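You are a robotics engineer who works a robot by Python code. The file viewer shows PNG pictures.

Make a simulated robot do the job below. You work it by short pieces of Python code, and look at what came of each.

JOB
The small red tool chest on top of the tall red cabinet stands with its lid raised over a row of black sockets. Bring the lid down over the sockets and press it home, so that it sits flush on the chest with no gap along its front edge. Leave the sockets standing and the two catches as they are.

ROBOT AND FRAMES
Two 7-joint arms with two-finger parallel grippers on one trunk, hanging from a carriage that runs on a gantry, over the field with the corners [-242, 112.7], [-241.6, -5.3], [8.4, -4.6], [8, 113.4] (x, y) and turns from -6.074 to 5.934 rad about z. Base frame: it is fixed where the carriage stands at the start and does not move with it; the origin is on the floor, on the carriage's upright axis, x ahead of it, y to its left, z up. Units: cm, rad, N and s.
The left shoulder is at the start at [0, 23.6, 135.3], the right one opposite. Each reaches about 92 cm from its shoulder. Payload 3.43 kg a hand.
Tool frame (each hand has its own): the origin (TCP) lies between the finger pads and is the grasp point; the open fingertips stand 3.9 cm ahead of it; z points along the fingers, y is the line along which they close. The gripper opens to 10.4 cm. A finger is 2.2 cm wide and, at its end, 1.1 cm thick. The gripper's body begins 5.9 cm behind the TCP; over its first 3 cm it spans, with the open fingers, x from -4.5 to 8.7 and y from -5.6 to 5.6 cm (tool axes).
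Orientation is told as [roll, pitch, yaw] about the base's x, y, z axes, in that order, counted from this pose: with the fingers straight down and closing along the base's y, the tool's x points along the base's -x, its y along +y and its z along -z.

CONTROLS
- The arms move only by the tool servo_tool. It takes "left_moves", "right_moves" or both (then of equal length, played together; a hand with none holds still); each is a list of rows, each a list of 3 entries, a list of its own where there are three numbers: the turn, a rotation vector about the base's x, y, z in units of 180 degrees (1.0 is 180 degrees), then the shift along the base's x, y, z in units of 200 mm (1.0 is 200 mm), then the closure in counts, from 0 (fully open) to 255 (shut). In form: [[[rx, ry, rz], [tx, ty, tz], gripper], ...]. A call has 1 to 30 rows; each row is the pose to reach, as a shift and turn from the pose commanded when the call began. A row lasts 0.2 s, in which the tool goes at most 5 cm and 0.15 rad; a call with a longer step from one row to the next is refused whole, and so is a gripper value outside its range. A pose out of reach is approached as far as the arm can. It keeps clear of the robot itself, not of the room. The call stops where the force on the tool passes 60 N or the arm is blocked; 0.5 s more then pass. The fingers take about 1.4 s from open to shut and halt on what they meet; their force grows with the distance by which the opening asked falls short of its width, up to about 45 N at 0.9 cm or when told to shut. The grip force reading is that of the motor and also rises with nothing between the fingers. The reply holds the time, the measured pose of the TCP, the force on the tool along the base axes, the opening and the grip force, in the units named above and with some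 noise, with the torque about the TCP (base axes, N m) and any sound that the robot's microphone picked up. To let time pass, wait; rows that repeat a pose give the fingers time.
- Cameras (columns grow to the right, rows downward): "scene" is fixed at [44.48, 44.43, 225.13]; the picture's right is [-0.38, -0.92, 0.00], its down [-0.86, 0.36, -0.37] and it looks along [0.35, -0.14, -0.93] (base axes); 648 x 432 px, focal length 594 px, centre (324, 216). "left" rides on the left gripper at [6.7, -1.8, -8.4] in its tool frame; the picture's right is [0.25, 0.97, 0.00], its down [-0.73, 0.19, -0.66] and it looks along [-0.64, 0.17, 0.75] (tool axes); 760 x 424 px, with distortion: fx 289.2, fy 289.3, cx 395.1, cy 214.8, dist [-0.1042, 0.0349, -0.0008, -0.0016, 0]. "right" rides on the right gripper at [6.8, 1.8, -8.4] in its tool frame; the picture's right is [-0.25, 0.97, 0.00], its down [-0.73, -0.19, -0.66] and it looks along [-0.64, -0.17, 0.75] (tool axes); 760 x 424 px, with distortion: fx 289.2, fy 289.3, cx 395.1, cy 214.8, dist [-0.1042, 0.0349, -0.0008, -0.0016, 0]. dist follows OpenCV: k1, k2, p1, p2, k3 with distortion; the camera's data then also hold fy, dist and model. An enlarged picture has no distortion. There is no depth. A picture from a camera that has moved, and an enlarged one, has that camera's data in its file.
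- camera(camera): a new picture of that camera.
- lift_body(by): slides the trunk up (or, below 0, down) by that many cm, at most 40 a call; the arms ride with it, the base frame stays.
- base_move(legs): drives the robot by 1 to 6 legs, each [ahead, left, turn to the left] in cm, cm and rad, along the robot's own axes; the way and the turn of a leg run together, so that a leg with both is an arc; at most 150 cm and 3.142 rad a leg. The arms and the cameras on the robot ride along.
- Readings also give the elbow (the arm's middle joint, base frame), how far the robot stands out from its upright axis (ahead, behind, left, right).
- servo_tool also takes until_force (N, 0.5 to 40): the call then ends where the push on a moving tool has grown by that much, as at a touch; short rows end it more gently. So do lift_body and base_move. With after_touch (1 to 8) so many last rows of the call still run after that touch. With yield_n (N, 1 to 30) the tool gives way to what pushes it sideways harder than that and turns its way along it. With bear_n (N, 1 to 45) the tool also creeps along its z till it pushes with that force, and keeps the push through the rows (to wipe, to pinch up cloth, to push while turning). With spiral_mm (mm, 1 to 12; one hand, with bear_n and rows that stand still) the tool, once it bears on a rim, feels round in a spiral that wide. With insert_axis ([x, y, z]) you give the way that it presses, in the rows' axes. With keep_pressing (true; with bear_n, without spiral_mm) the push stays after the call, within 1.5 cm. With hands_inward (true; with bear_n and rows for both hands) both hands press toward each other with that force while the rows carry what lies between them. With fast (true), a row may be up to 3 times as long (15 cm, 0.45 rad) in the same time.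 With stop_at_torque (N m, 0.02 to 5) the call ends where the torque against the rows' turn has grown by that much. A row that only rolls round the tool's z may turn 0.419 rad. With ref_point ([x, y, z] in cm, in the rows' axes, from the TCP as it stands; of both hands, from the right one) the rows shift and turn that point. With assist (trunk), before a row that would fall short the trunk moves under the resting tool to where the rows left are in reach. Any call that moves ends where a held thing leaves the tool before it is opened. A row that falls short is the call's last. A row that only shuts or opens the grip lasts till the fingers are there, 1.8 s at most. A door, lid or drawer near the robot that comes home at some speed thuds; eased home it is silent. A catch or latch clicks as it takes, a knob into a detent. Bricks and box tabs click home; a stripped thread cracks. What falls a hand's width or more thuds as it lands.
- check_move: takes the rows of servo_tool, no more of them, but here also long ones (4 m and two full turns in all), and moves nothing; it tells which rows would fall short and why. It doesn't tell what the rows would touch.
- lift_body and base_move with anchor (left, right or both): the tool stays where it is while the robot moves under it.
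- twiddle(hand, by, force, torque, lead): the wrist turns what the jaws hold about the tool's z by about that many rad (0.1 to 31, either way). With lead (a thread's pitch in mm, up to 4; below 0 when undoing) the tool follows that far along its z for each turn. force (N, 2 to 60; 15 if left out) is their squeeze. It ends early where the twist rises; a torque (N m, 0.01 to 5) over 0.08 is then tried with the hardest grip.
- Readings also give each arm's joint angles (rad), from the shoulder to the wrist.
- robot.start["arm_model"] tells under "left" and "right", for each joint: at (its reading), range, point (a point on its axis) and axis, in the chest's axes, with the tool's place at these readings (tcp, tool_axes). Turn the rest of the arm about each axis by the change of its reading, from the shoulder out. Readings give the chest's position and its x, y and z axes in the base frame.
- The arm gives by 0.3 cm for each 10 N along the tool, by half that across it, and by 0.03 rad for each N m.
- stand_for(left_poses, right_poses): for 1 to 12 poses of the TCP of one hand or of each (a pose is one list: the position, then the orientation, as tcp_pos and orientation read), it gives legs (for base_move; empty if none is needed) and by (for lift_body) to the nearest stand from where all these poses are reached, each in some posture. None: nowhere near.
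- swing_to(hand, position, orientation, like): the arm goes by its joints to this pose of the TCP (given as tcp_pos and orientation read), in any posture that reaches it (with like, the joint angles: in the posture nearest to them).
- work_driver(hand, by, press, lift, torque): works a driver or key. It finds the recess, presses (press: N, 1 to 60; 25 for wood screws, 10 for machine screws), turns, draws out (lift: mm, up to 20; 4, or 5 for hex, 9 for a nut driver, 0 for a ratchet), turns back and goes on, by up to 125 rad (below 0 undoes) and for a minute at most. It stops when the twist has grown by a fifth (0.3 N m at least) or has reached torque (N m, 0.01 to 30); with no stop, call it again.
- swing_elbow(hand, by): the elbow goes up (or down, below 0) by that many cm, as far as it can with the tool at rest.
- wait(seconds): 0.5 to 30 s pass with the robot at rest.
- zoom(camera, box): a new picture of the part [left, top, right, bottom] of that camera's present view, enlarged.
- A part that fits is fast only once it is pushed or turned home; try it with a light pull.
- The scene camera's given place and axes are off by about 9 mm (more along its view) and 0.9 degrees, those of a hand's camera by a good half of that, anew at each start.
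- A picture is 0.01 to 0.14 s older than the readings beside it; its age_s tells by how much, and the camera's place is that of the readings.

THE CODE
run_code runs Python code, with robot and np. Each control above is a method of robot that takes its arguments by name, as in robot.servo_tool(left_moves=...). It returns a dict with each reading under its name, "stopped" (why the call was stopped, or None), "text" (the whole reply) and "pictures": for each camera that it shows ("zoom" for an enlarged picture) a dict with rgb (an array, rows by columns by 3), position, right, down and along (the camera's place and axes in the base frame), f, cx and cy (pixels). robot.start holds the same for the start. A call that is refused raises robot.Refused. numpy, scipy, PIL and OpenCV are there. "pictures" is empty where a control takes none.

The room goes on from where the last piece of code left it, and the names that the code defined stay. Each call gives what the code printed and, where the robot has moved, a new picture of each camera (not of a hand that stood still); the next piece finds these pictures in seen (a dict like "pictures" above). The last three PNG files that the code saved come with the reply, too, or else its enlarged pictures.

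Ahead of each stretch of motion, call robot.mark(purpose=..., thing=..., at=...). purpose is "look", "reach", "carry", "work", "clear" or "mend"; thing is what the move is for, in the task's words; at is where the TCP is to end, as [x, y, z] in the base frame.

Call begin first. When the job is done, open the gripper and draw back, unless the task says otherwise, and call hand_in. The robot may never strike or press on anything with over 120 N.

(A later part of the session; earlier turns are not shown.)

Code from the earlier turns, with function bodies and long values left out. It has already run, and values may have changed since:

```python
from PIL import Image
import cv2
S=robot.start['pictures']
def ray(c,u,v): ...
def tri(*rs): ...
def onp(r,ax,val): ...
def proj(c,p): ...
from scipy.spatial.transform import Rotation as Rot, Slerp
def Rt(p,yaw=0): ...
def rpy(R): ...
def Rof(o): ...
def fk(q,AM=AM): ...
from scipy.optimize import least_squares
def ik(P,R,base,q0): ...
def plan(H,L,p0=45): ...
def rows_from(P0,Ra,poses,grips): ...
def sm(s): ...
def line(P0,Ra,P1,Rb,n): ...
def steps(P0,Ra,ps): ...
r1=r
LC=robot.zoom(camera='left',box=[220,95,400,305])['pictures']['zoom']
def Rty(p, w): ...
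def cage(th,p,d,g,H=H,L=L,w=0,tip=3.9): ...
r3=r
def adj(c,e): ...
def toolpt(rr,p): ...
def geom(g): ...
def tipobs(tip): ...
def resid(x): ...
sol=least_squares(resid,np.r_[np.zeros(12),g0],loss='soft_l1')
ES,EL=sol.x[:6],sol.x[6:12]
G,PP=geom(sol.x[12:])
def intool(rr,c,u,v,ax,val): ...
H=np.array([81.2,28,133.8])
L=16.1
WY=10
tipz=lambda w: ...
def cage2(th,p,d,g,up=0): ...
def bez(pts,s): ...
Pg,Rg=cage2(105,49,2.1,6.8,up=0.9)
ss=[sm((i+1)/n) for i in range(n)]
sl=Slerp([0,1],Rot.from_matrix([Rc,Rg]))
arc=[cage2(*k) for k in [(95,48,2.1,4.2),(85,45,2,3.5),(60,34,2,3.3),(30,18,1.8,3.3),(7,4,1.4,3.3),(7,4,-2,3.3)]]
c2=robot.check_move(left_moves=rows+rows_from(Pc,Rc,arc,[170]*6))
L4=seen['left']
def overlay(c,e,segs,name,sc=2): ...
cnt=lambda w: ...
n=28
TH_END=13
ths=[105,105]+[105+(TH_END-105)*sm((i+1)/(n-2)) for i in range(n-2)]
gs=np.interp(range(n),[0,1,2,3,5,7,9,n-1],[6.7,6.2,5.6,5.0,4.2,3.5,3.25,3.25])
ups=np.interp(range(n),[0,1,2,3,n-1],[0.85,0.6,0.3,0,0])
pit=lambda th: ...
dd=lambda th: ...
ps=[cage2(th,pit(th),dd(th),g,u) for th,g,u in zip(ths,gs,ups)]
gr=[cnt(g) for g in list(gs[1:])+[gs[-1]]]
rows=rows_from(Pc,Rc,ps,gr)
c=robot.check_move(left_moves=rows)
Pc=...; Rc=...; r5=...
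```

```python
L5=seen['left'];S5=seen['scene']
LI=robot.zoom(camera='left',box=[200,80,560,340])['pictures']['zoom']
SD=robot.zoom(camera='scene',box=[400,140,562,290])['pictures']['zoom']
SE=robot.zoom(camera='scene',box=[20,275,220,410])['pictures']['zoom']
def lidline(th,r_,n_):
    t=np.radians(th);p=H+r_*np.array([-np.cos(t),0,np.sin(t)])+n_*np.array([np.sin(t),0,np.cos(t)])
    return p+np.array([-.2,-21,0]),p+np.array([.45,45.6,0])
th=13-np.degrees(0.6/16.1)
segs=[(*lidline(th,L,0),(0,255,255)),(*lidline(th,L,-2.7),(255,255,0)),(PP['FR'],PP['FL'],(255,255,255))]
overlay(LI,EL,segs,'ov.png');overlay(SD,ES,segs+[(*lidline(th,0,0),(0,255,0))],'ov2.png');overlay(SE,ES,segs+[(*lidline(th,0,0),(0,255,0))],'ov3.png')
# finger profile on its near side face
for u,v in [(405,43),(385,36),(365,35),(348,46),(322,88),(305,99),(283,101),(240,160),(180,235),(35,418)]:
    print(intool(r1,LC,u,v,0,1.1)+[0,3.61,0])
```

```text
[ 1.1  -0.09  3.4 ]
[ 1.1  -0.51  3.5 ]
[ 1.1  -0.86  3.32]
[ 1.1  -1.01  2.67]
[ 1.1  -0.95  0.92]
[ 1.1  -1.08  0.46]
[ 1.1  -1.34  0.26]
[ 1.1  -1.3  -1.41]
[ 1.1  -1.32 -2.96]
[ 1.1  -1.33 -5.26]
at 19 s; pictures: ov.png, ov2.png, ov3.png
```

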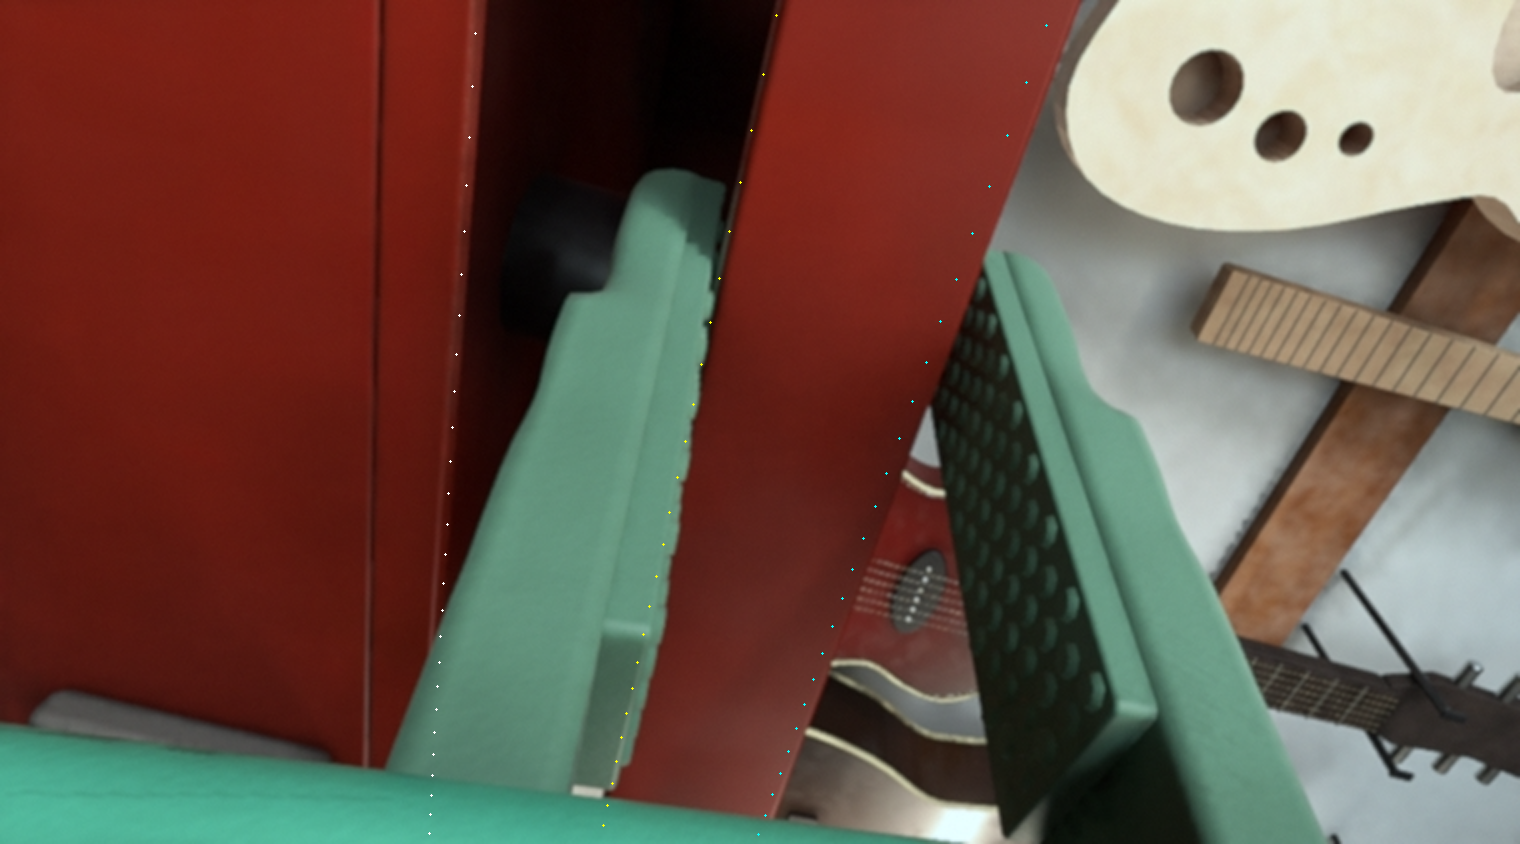

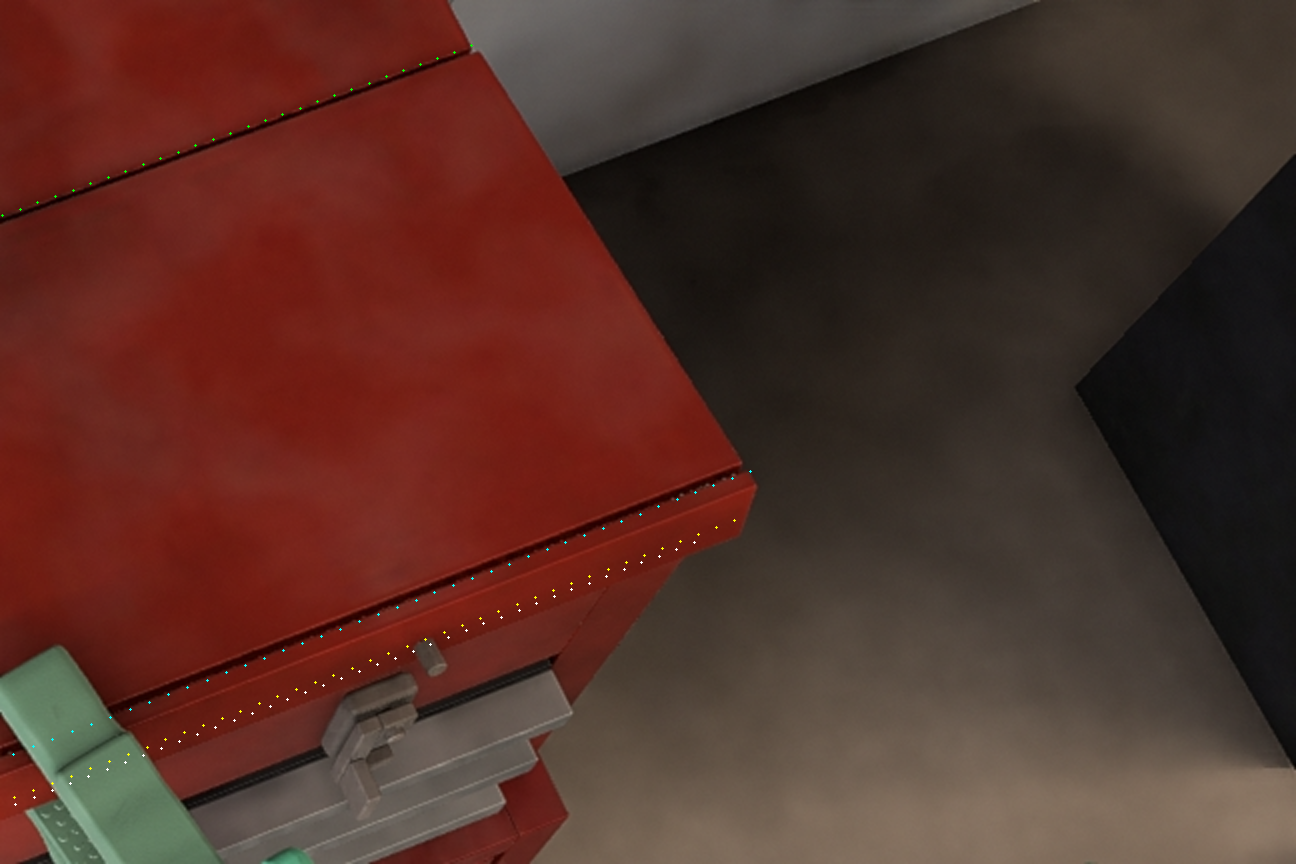

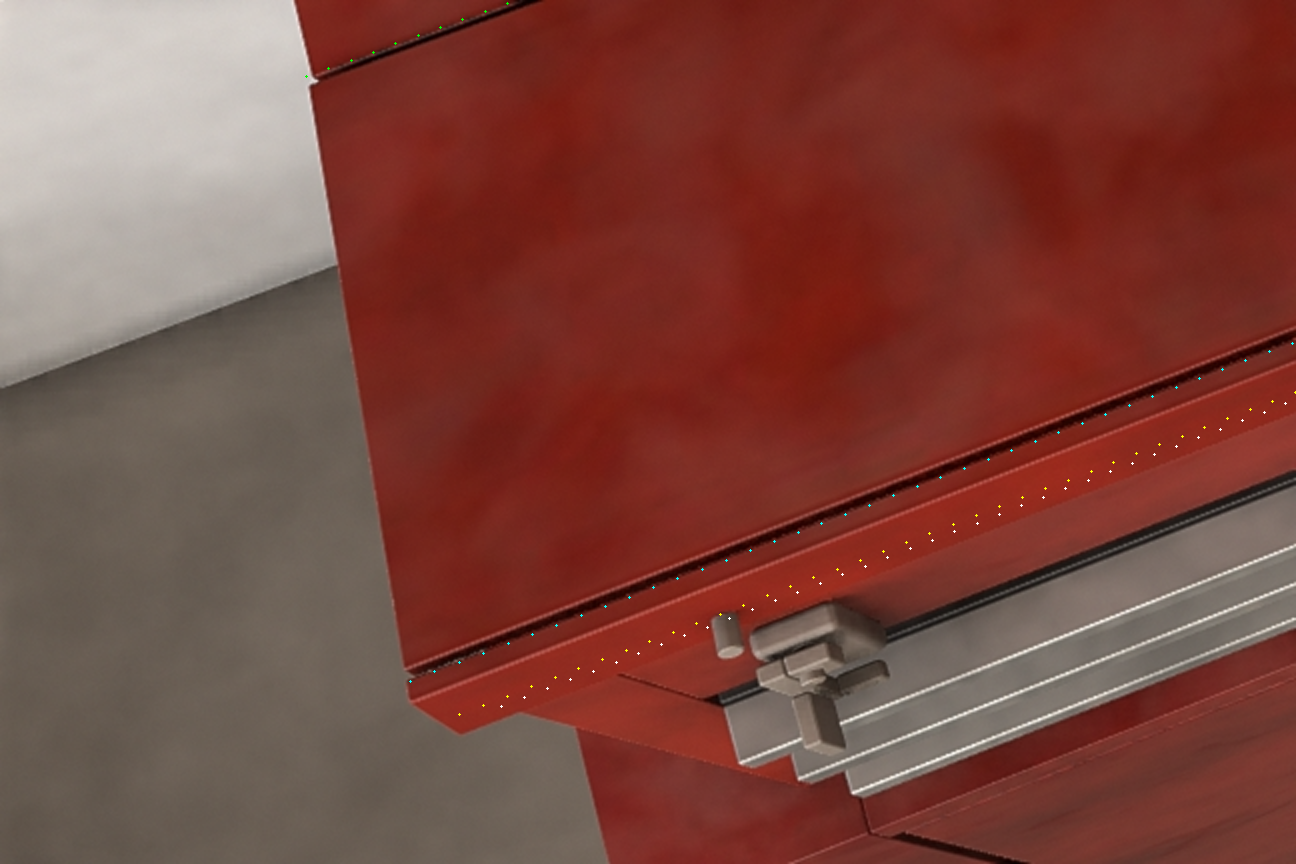

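```python
def rot_lid(G,p,hx,hz,dth):
    O=np.array([G['x0'],G['y0'],G['z0']]);Rz=Rot.from_euler('z',G['yaw']).as_matrix();h=O+Rz@np.array([hx,0,hz])
    return h+Rot.from_rotvec(-Rz[:,1]*dth).apply(p-h)
def linres(c,e,a,b,u,v):
    o,d=ray(adj(c,e),u,v);nn=np.cross(a-o,b-o);return d@nn/np.linalg.norm(nn)
def resid2(x):
    o=list(resid(x[:-3]));es,el=x[:6],x[6:12];G,P=geom(x[12:-3]);hx,hz,dth=x[-3:]
    Q={k:rot_lid(G,P[k],hx,hz,dth) for k in('AR','AL','BoR','BoL','peg')}
    for n_,c,u,v in [('AR',SD,378,243.5),('BoR',SD,370.5,267.5),('AL',SE,205,350.5),('BoL',SE,231,366.5),('peg',SD,218,333.5)]:
        o+=list((proj(adj(c,es),Q[n_])-[u,v])/c['f']/0.0007)
    for a,b,c,u,v in [(Q['AR'],Q['AL'],LI,540,0),(Q['AR'],Q['AL'],LI,389,409),(Q['BoR'],Q['BoL'],LI,394,0),(P['FR'],P['FL'],LI,235.5,0),(P['FR'],P['FL'],LI,218,300),
        (P['AR'],P['AL'],L4,538,0),(P['AR'],P['AL'],L4,403,338),(P['BoR'],P['BoL'],L4,513,0),(P['BoR'],P['BoL'],L4,387,336),(P['BiR'],P['BiL'],L4,489,0),(P['pbR'],P['pbL'],L4,206,10),(P['pbR'],P['pbL'],L4,213,200)]:
        o.append(linres(c,el,a,b,u,v)/0.008)
    return np.array(o)
sol2=least_squares(resid2,np.r_[sol.x,15.7,2.6,np.radians(94)],loss='soft_l1')
sd=np.sqrt(np.diag(np.linalg.inv(sol2.jac.T@sol2.jac)))
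ES,EL=sol2.x[:6],sol2.x[6:12];G,PP=geom(sol2.x[12:-3]);hx,hz,dth=sol2.x[-3:]
print(np.sqrt(np.mean(sol2.fun**2)),sol2.fun[-22:].round(1));print({k:round(v,2) for k,v in G.items()},sd[12:15]);print(hx,hz,np.degrees(G['th']-dth),sd[-3:])
aty=lambda a,b,y=28:a+(b-a)*(y-a[1])/(b[1]-a[1])
print('rim',aty(PP['FR'],PP['FL']).round(2))
for nm,dt in(('now',dth),('5deg',G['th']-np.radians(5)),('2deg',G['th']-np.radians(2)),('shut',G['th'])):
    print(nm,[aty(rot_lid(G,PP[k+'R'],hx,hz,dt),rot_lid(G,PP[k+'L'],hx,hz,dt)).round(2) for k in('A','Bo','Bi')])
for a in [(r5,LI,362,92,0,1.1),(r5,LI,492,126,1,1.615),(r5,LI,492,126,0,1.1),(r5,LI,558,352,1,1.615),(r5,LI,502,417,1,1.615),(r5,LI,323,313,0,1.1)]:print(intool(*a))
print('lower tip corners',toolpt(r5,[1.1,-1.615,2.93]).round(2),toolpt(r5,[-1.1,-1.615,2.93]).round(2))
```

```text
0.5518273610527665 [ 0.2 -0.5 -0.7 -0.1  0.   0.2 -0.8  0.3  0.8  0.1  0.2  0.1  0.1 -0.4
 -0.6  0.1  0.7 -0.  -0.6 -0.2  0.1 -0.6]
{'x0': np.float64(65.18), 'y0': np.float64(7.12), 'z0': np.float64(131.04), 'yaw': np.float64(-0.01), 'W': np.float64(66.4), 'D': np.float64(15.71), 'bx': np.float64(15.14), 'bz': np.float64(2.86), 'th': np.float64(1.84), 'Ln': np.float64(16.15), 't': np.float64(0.53), 'lip': np.float64(2.69), 'tip': np.float64(3.18), 'px': np.float64(18.46), 'py': np.float64(9.8), 'pz': np.float64(19.58), 'sw': np.float64(2.41), 'ux': np.float64(-1.82), 'uy': np.float64(2.85), 'uz1': np.float64(-7.95), 'uz2': np.float64(-13.12), 'uz3': np.float64(-18.3), 'cx': np.float64(-1.99), 'cy': np.float64(-1.08), 'cz': np.float64(-24.95)} [0.09842341 0.07874185 0.07913876]
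15.42503873937172 2.684439579658642 10.73088946913414 [0.18953385 0.25171062 0.02801613]
rim [ 65.36  28.   131.04]
now [array([ 64.87,  28.  , 136.96]), array([ 64.36,  28.  , 134.31]), array([ 64.89,  28.  , 134.21])]
5deg [array([ 64.62,  28.  , 135.35]), array([ 64.39,  28.  , 132.67]), array([ 64.92,  28.  , 132.62])]
2deg [array([ 64.56,  28.  , 134.5 ]), array([ 64.47,  28.  , 131.81]), array([ 65.  ,  28.  , 131.79])]
shut [array([ 64.54,  28.  , 133.94]), array([ 64.54,  28.  , 131.24]), array([ 65.07,  28.  , 131.24])]
[ 1.1  -1.73  2.28]
[1.2  1.62 1.91]
[1.1  1.68 2.1 ]
[ 1.24  1.62 -4.54]
[-0.83  1.62 -4.56]
[ 1.1  -1.74 -4.4 ]
lower tip corners [ 66.96  29.03 133.9 ] [ 67.34  26.86 133.86]
at 19 s; pictures: none, as the robot has not moved
```

```python
tp=np.polyfit([10.43,7.22,3.23],[3.82,3.42,2.35],2);tipz=lambda w:float(np.polyval(tp,w))
def from_low(x,z,p,g,y=26.8):
    R=Rty(p,WY);return np.array([x,y,z])-R@np.array([-1.1,-g/2,tipz(g)]),R
t0=toolpt(r5,[-1.1,-1.615,tipz(3.23)]);print(t0)
off=Pc-np.array(r5['left_tcp_pos']);print('cmd-meas',off)
K=[(t0[0]-.15,t0[2]-.12,7.7,3.8),(66.2,133.45,9.5,3.8),(65.75,133.0,12.5,3.8),(65.3,132.6,15.5,3.8),(65.0,132.2,18,3.8),(64.92,131.85,19.5,3.8),(64.92,131.55,20,3.8),(64.92,131.3,20,3.8)]
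gact=[3.23,3.3,3.6,3.8,3.8,3.8,3.8,3.8]
ps=[]
for (x,z,p,g),ga in zip(K,gact):
    P,R=from_low(x,z,p,ga,t0[1]);ps.append((P+off,R));print((P+off).round(2))
print(steps(Pc,Rc,ps))
rows=rows_from(Pc,Rc,ps,[cnt(k[3]) for k in K])
c=robot.check_move(left_moves=rows);print(c['text'])
if 'every row' in c['text']:
    robot.mark(purpose='work',thing='lid of the small red tool chest',at=list(map(float,ps[-1][0])))
    r=robot.servo_tool(left_moves=rows,until_force=18);print(r['text']);r6=r;Pc,Rc=ps[-1]
```

```text
[ 66.77663079  26.75936564 133.92982161]
cmd-meas [-0.35273023  0.05108929  0.11338298]
[ 64.01  27.49 135.86]
[ 63.63  27.48 135.61]
[ 63.22  27.46 135.44]
[ 62.86  27.45 135.26]
[ 62.67  27.45 134.95]
[ 62.66  27.45 134.65]
[ 62.69  27.45 134.37]
[ 62.69  27.45 134.12]
(np.float64(0.4575649590982081), 0.0523598775598299)
every row is in reach
t: 20.6
left_tcp_pos: [62.75, 27.31, 134.09]
left_orientation: [1.222, 0.058, -1.406]
left_wrist_force: [1.5, -0.3, -7.6]
left_torque: [0.02, 0.12, -0.01]
left_width: 3.83
left_grip_force: 4.0
left_joint angles: [0.04, -0.003, 0.759, 1.878, 2.48, 1.702, 1.063]
left_elbow: [21.4, 23.12, 110.24]
right_tcp_pos: [47.44, 3.92, 114.9]
right_orientation: [0.001, 0.001, -0.008]
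right_wrist_force: [0.0, 1.2, 1.1]
right_torque: [-0.01, 0.0, -0.05]
right_width: 10.4
right_grip_force: 0.1
right_joint angles: [-0.625, -0.133, 1.613, 0.583, 1.838, 2.869, 2.463]
right_elbow: [19.14, -16.12, 122.24]
left joints allow a turn about the tool's z of: [4.189, -1.92]
trunk travel left (down, up): [-37.1, 26.9]
robot x, y, heading: [7.61, -0.99, -0.009]
stands out: [58.8, 9.9, 36.5, 33.5]
chest position: [7.48, -1.03, 135.69]
chest axes: [[1.0, -0.007, -0.0005], [0.007, 1.0, -0.0003], [0.0005, 0.0003, 1.0]]
stops so far: 1
at 21 s; pictures: scene, left
```

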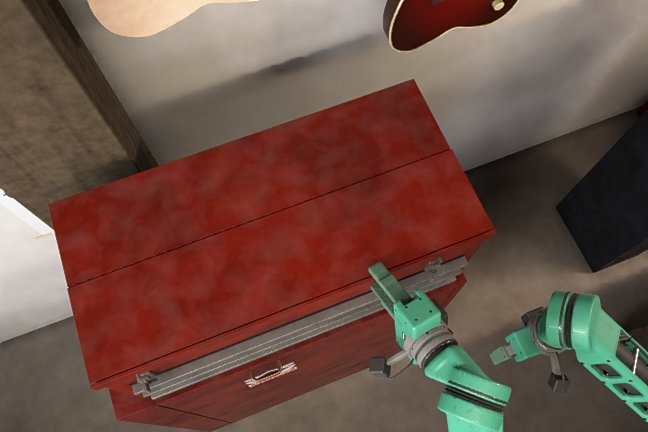

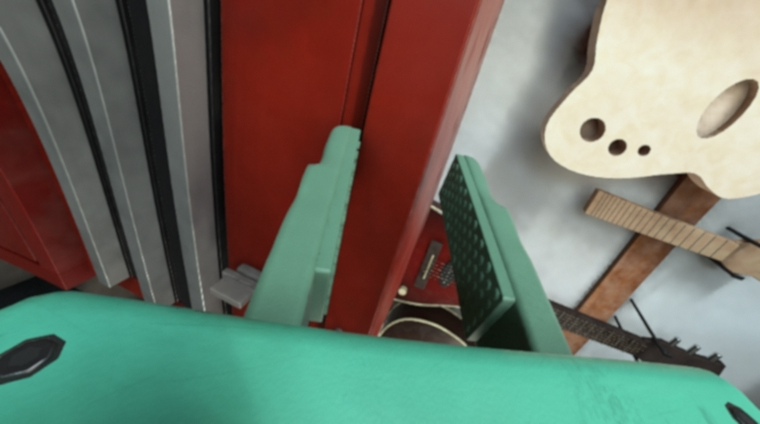

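```python
LJ=robot.zoom(camera='left',box=[240,20,520,240])['pictures']['zoom']
SF=robot.zoom(camera='scene',box=[410,205,518,277])['pictures']['zoom']
SG=robot.zoom(camera='scene',box=[70,340,178,412])['pictures']['zoom']
print('lower tips',toolpt(r6,[1.1,-1.915,tipz(3.83)]).round(2),toolpt(r6,[-1.1,-1.915,tipz(3.83)]).round(2))
print('upper tips',toolpt(r6,[1.1,1.915,tipz(3.83)]).round(2),toolpt(r6,[-1.1,1.915,tipz(3.83)]).round(2))
for a in (0,1,2):
    print(a,[proj(adj(c,ES),rot_lid(G,PP[k],hx,hz,G['th']-np.radians(a))).round(1) for k,c in(('AR',SF),('BoR',SF),('AL',SG),('BoL',SG))])
```

```text
lower tips [ 64.26  28.83 131.49] [ 64.62  26.67 131.36]
upper tips [ 65.59  28.84 135.08] [ 65.95  26.67 134.95]
0 [array([514.3, 165.7]), array([488.7, 198.5]), array([127.6, 292.2]), array([167.5, 301.7])]
1 [array([517., 162.]), array([492. , 196.4]), array([123.2, 290.9]), array([163.8, 302.3])]
2 [array([519.6, 158. ]), array([495.3, 194.2]), array([118.8, 289.4]), array([160. , 302.7])]
at 21 s; pictures: 074_zoom.png, 075_zoom.png, 076_zoom.png
```

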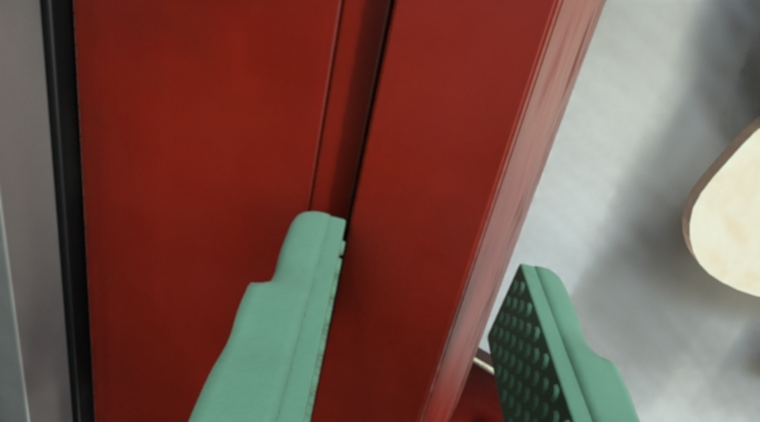

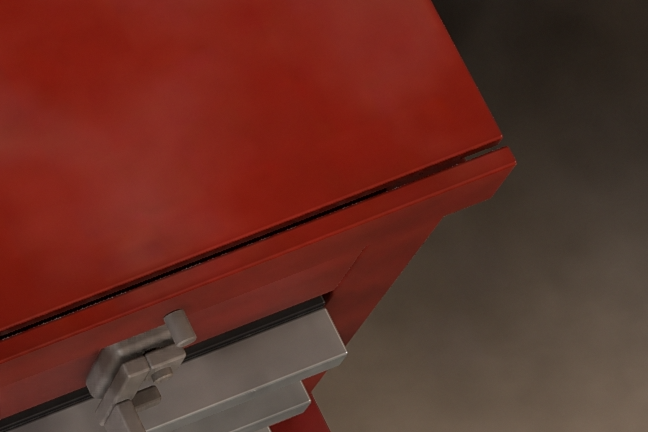

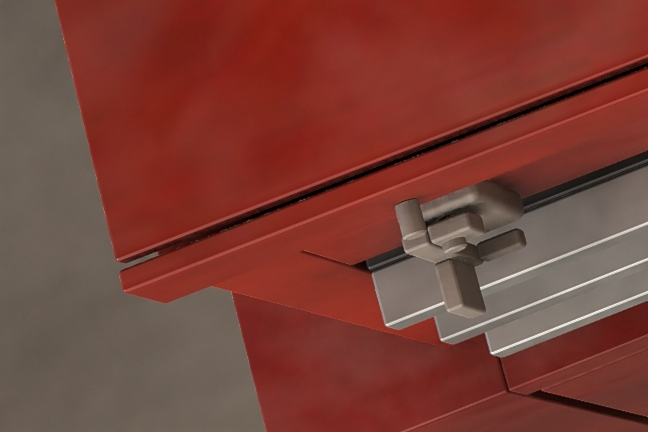

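```python
dz=np.r_[0.3,0.6,0.9,np.arange(1.1,3.0,0.2)]
ps=[(Pc+np.array([min(0.2,0.2*d),0,-d]),Rc) for d in dz]
rows=rows_from(Pc,Rc,ps,[cnt(3.8)]*len(ps))
c=robot.check_move(left_moves=rows);print(c['text'])
if 'every row' in c['text']:
    robot.mark(purpose='work',thing='lid of the small red tool chest',at=[62.9,27.4,132.5])
    r=robot.servo_tool(left_moves=rows,until_force=30);print(r['text']);r7=r
    LK=robot.zoom(camera='left',box=[240,20,520,240])['pictures']['zoom']
    SH=robot.zoom(camera='scene',box=[410,205,518,277])['pictures']['zoom']
    SI=robot.zoom(camera='scene',box=[70,340,178,412])['pictures']['zoom']
```

```text
every row is in reach
t: 23.6
left_tcp_pos: [62.96, 27.54, 133.03]
left_orientation: [1.275, 0.052, -1.406]
left_wrist_force: [5.1, -3.0, 25.1]
left_torque: [-0.13, -0.78, -0.02]
left_width: 4.04
left_grip_force: 12.2
left_joint angles: [0.04, -0.054, 0.707, 1.936, 2.531, 1.574, 1.131]
left_elbow: [19.64, 22.99, 109.05]
right_tcp_pos: [47.73, 3.9, 115.09]
right_orientation: [0.001, -0.001, -0.008]
right_wrist_force: [0.0, 0.4, 0.0]
right_torque: [-0.01, -0.03, 0.0]
right_width: 10.4
right_grip_force: 0.1
right_joint angles: [-0.625, -0.134, 1.611, 0.586, 1.838, 2.869, 2.463]
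right_elbow: [18.72, -16.49, 121.99]
left joints allow a turn about the tool's z of: [4.189, -1.92]
trunk travel left (down, up): [-37.1, 26.9]
robot x, y, heading: [7.62, -0.99, -0.009]
stands out: [58.9, 9.7, 36.6, 33.4]
chest position: [7.84, -0.98, 135.7]
chest axes: [[1.0, -0.0072, 0.0023], [0.0072, 1.0, 0.0005], [-0.0023, -0.0005, 1.0]]
stops so far: 1
at 24 s; pictures: scene, right, left, 079_zoom.png, 080_zoom.png, 081_zoom.png
```

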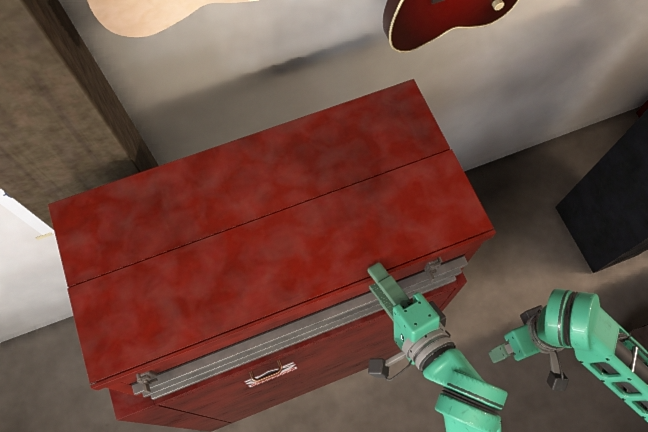

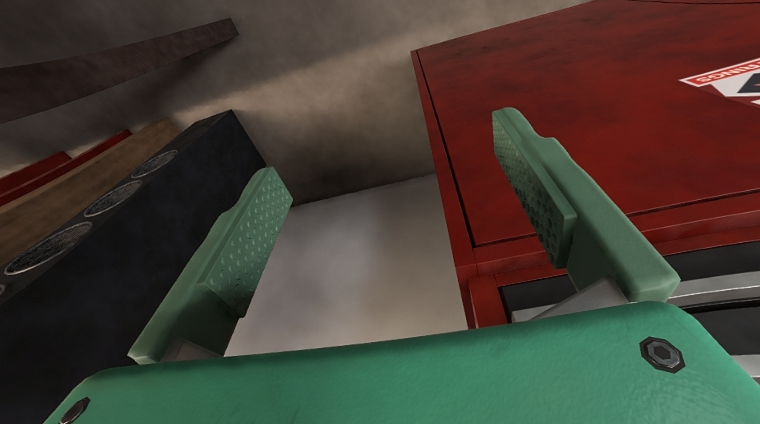

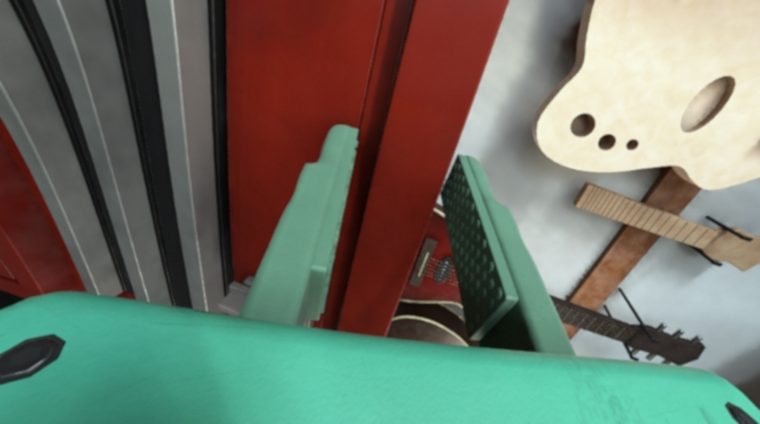

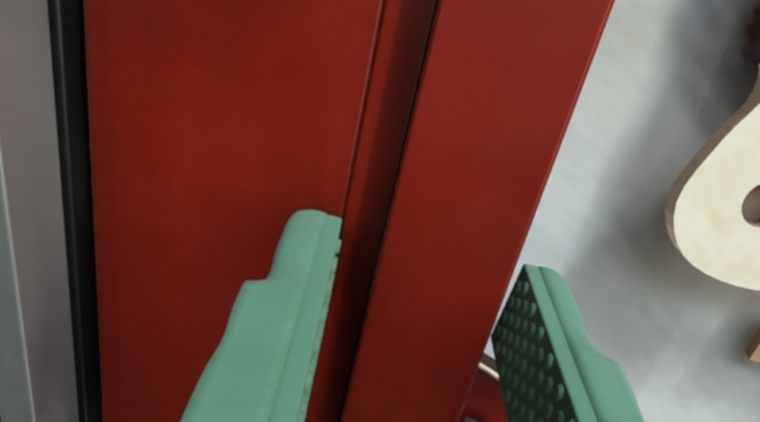

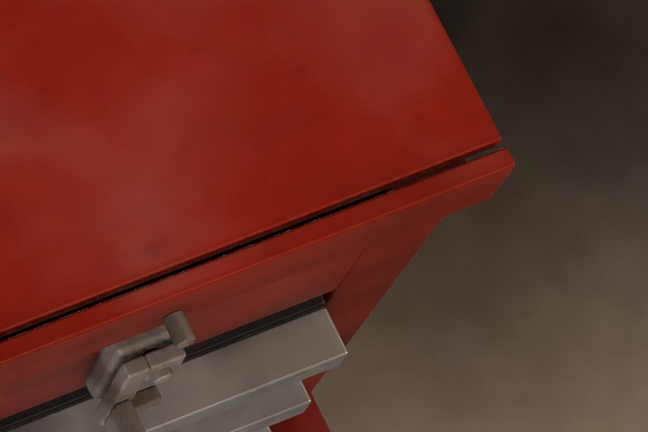

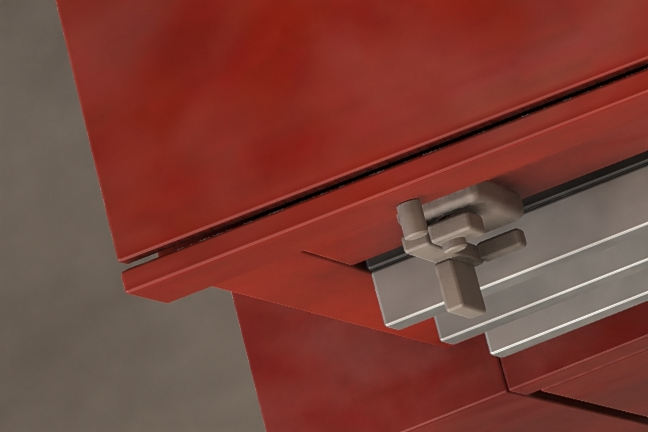

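```python
print(r7['stopped'],[k for k in r7 if 'sound' in k or 'hear' in k])
Pc,Rc=ps[-1]
def edge_pts(c,a,b,side):
    # sub-pixel outline points between two image points (steep edges), as rays
    im=c['rgb'].astype(float);g=im[...,1]/(im[...,0]+1)
    out=[]
    for v in range(int(max(3,min(a[1],b[1])+8)),int(min(im.shape[0]-3,max(a[1],b[1])-8)),2):
        u0=int(round(a[0]+(b[0]-a[0])*(v-a[1])/(b[1]-a[1])))
        if u0<16 or u0>im.shape[1]-17:continue
        s=(im[v,u0-15:u0+16,0]-im[v,u0-15:u0+16,1]);d=np.abs(np.diff(s));k=int(np.argmax(d))
        if k<2 or k>27:continue
        w=d[k-2:k+3];out.append((u0-15+k+.5+(w@np.arange(-2,3))/w.sum(),v))
    return np.array(out)
def lid_angle():
    res={}
    for nm,box,y,x0,x1 in [('Lfix',[0,195,150,295],73.5,82,97),('Llid',[10,285,160,385],73.5,66.5,80.5),('Rfix',[375,75,492,153],7,81.5,96.5),('Rlid',[410,148,536,232],7,66,80)]:
        c=robot.zoom(camera='scene',box=box)['pictures']['zoom'];ca=adj(c,ES)
        pts=edge_pts(c,proj(ca,[x0,y,133.9]),proj(ca,[x1,y,133.9]),0)
        W=np.array([(lambda o,d:o+d*(133.9-o[2])/d[2])(*ray(ca,u,v)) for u,v in pts])
        m=np.ones(len(W),bool)
        for _ in range(4):
            f=np.polyfit(W[m,0]-81,W[m,1],1);e=W[:,1]-np.polyval(f,W[:,0]-81);m=np.abs(e)<max(0.02,2*e[m].std())
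        res[nm]=f;print(nm,f.round(4),m.sum(),len(m),e[m].std().round(4))
    # a raised front edge spreads the side edges apart on this plane
    sp=(res['Lfix'][0]-res['Rfix'][0])-(res['Llid'][0]-res['Rlid'][0])
    return np.degrees(sp*(224.4-133.9)/66.4)
print('lid angle, deg',lid_angle())
```

```text
None []
Lfix [-7.10000e-03  7.32977e+01] 167 168 0.0074
Llid [-9.50000e-03  7.34437e+01] 178 178 0.004
Rfix [-0.0074  7.1091] 178 182 0.0032
Rlid [-6.9000e-03  6.9385e+00] 176 176 0.0054
lid angle, deg 0.22346053747701294
at 24 s; pictures: 084_zoom.png, 085_zoom.png, 086_zoom.png
```

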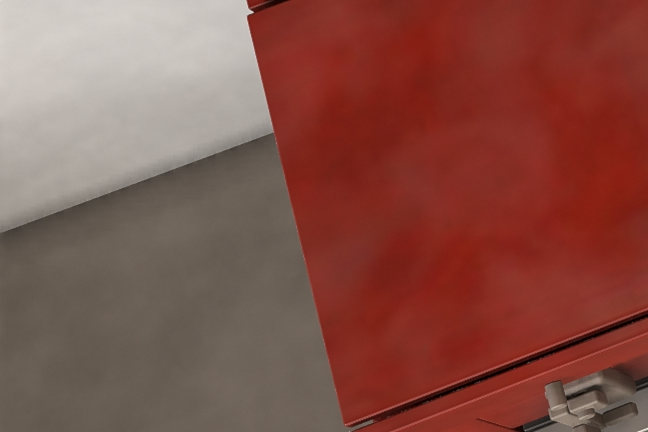

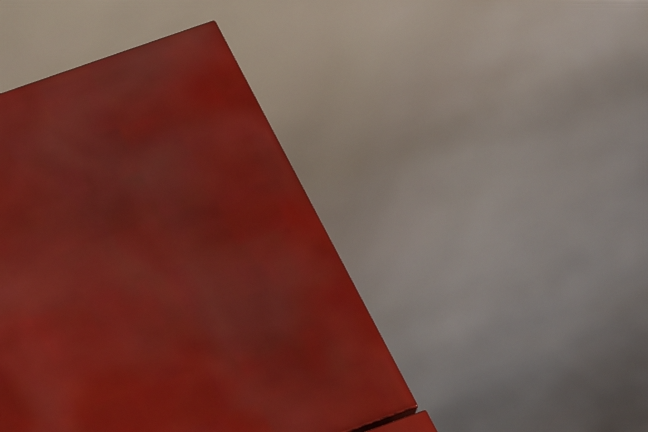

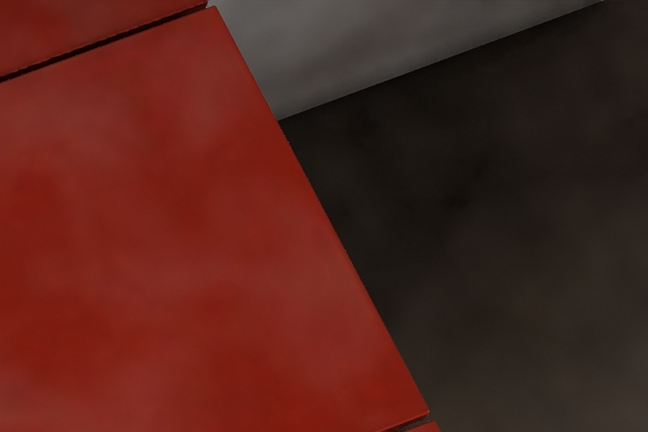

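```python
def lid_angle2(shift=0):
    res={}
    for nm,y,x0,x1 in [('Lfix',73.3,82,96.5),('Llid',73.5,66.5,80.5),('Rfix',7.05,81.5,96),('Rlid',7,66,80)]:
        W=[]
        for xa,xb in ((x0,(x0+x1)/2+1),((x0+x1)/2-1,x1)):
            m=proj(adj(S['scene'],ES),[(xa+xb)/2,y,133.9]);l=int(np.clip(m[0]-54+shift,0,540));t=int(np.clip(m[1]-36+shift,0,360))
            c=robot.zoom(camera='scene',box=[l,t,l+108,t+72])['pictures']['zoom'];ca=adj(c,ES)
            pts=edge_pts(c,proj(ca,[xa,y,133.9]),proj(ca,[xb,y,133.9]),0)
            W+=[(lambda o,d:o+d*(133.9-o[2])/d[2])(*ray(ca,u,v)) for u,v in pts]
        W=np.array(W);m=np.ones(len(W),bool)
        for _ in range(4):
            f=np.polyfit(W[m,0]-81,W[m,1],1);e=W[:,1]-np.polyval(f,W[:,0]-81);m=np.abs(e)<max(0.02,2*e[m].std())
        res[nm]=f;print(nm,f.round(4),m.sum(),len(m),e[m].std().round(4))
    sp=(res['Lfix'][0]-res['Rfix'][0])-(res['Llid'][0]-res['Rlid'][0])
    return np.degrees(sp*(224.4-133.9)/66.4)
print(lid_angle2(0));print(lid_angle2(3))
LL=robot.zoom(camera='left',box=[330,0,530,112])['pictures']['zoom']
Image.fromarray(np.clip((LL['rgb']/255.)**0.6*255,0,255).astype(np.uint8)).save('edge.png')
```

```text
Lfix [-7.60000e-03  7.33003e+01] 256 256 0.0048
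Llid [-9.20000e-03  7.34419e+01] 279 279 0.0026
Rfix [-0.0073  7.1077] 212 212 0.003
Rlid [-0.0071  6.9362] 230 230 0.0049
0.14668544984552725
Lfix [-7.60000e-03  7.33005e+01] 256 256 0.0046
Llid [-9.20000e-03  7.34418e+01] 279 279 0.0028
Rfix [-0.0072  7.1069] 212 212 0.0031
Rlid [-0.007   6.9368] 230 230 0.005
0.15063684991176066
at 24 s; pictures: edge.png
```

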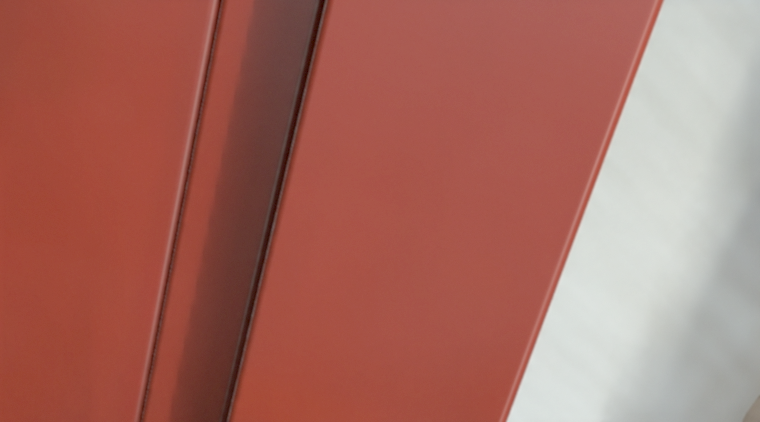

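```python
D=[(0,.6),(0,1.3),(-.05,1.9),(-.3,2.25),(-1.0,2.4),(-2.2,2.6),(-3.9,3.0),(-5.9,3.6),(-7.9,4.3),(-9.5,4.9),(-10.6,5.3),(-11,5.5)]
ps=[(Pc+np.array([dx,0,dz]),Rc) for dx,dz in D]
gr=[cnt(3.8)]*5+list(np.linspace(cnt(3.8),0,8)[1:])
rows=rows_from(Pc,Rc,ps,gr)
c=robot.check_move(left_moves=rows);print(c['text'])
if 'every row' in c['text']:
    robot.mark(purpose='clear',thing='lid of the small red tool chest',at=list(map(float,ps[-1][0])))
    r=robot.servo_tool(left_moves=rows);print(r['text']);r8=r;Pc,Rc=ps[-1]
    print('lid angle',lid_angle2(0))
    for nm,cam,box in(('f1.png','left',[150,0,560,330]),('f2.png','scene',[410,205,518,277]),('f3.png','scene',[70,340,178,412])):
        Image.fromarray(robot.zoom(camera=cam,box=box)['pictures']['zoom']['rgb']).save(nm)
```

```text
every row is in reach
t: 26.4
left_tcp_pos: [52.0, 27.49, 136.8]
left_orientation: [1.231, 0.062, -1.409]
left_wrist_force: [0.6, 0.9, -0.1]
left_torque: [0.0, 0.05, -0.03]
left_width: 10.37
left_grip_force: 0.0
left_joint angles: [0.058, -0.244, 0.876, 2.178, 2.391, 1.927, 0.927]
left_elbow: [16.41, 23.04, 109.52]
right_tcp_pos: [47.55, 3.92, 115.07]
right_orientation: [0.001, 0.001, -0.008]
right_wrist_force: [0.4, 0.6, 0.2]
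right_torque: [0.01, 0.0, 0.01]
right_width: 10.4
right_grip_force: 0.2
right_joint angles: [-0.625, -0.136, 1.599, 0.599, 1.845, 2.864, 2.468]
right_elbow: [19.13, -16.53, 122.02]
left joints allow a turn about the tool's z of: [4.189, -2.094]
trunk travel left (down, up): [-37.1, 26.9]
robot x, y, heading: [7.61, -0.99, -0.009]
stands out: [50.2, 11.5, 36.5, 33.5]
chest position: [7.52, -1.04, 136.0]
chest axes: [[1.0, -0.007, -0.0001], [0.007, 1.0, 0.0], [0.0001, 0.0, 1.0]]
stops so far: 1
Lfix [-7.60e-03  7.33e+01] 256 256 0.0048
Llid [-9.20000e-03  7.34422e+01] 279 279 0.0026
Rfix [-0.0072  7.1066] 212 212 0.003
Rlid [-0.0071  6.936 ] 230 230 0.005
lid angle 0.13610800424690006
at 26 s; pictures: scene, left, f1.png, f2.png, f3.png
```

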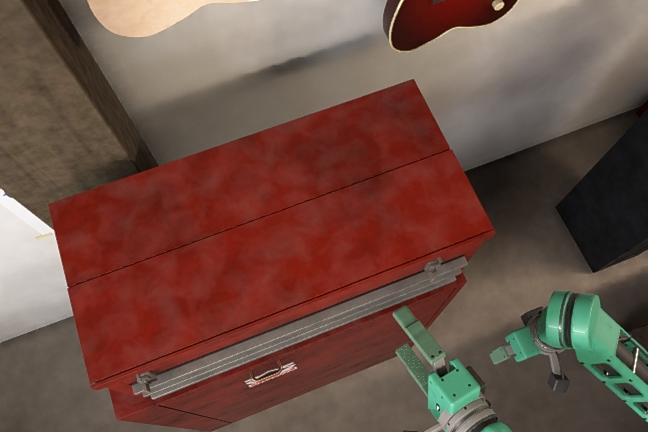

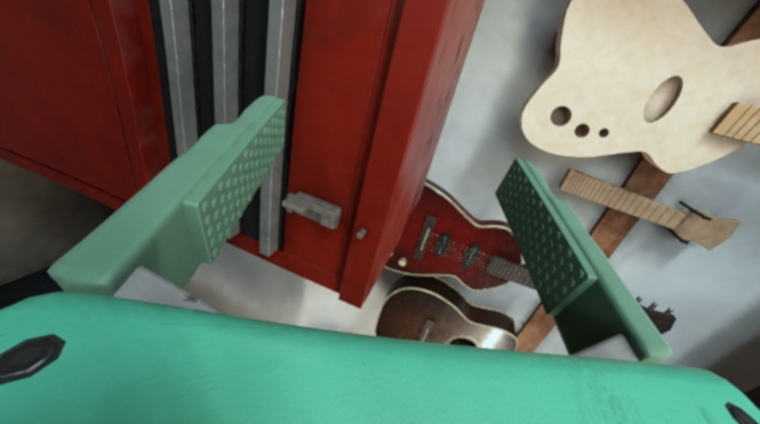

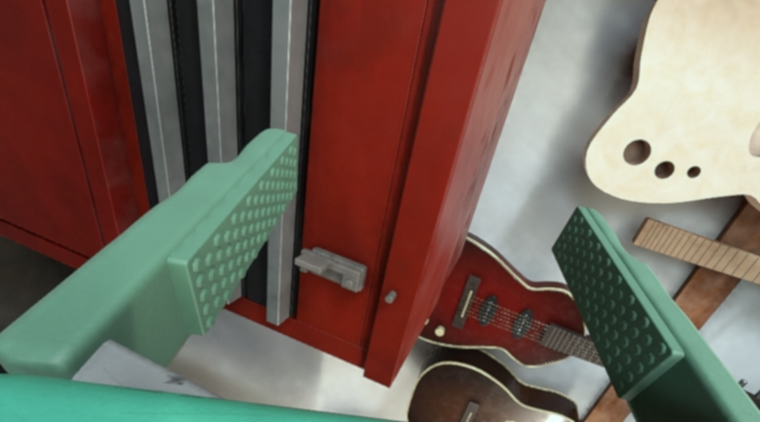

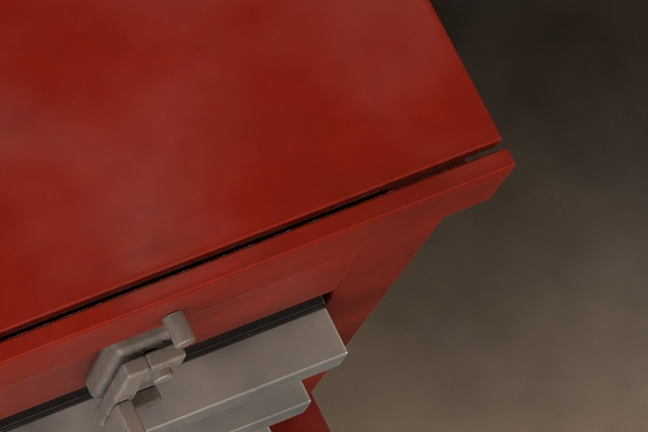

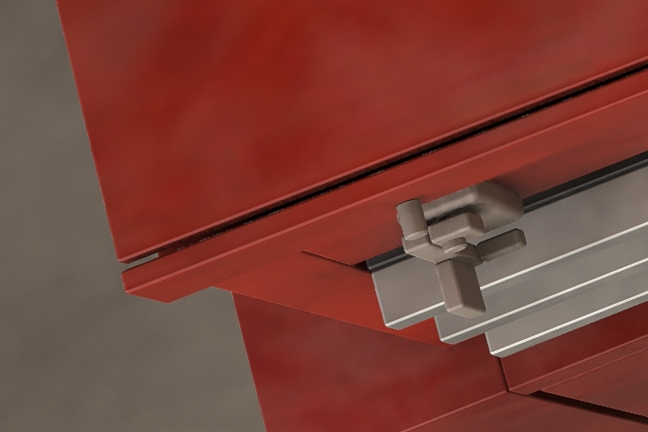

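Request:
hand_in()

```text
Handed in.
```

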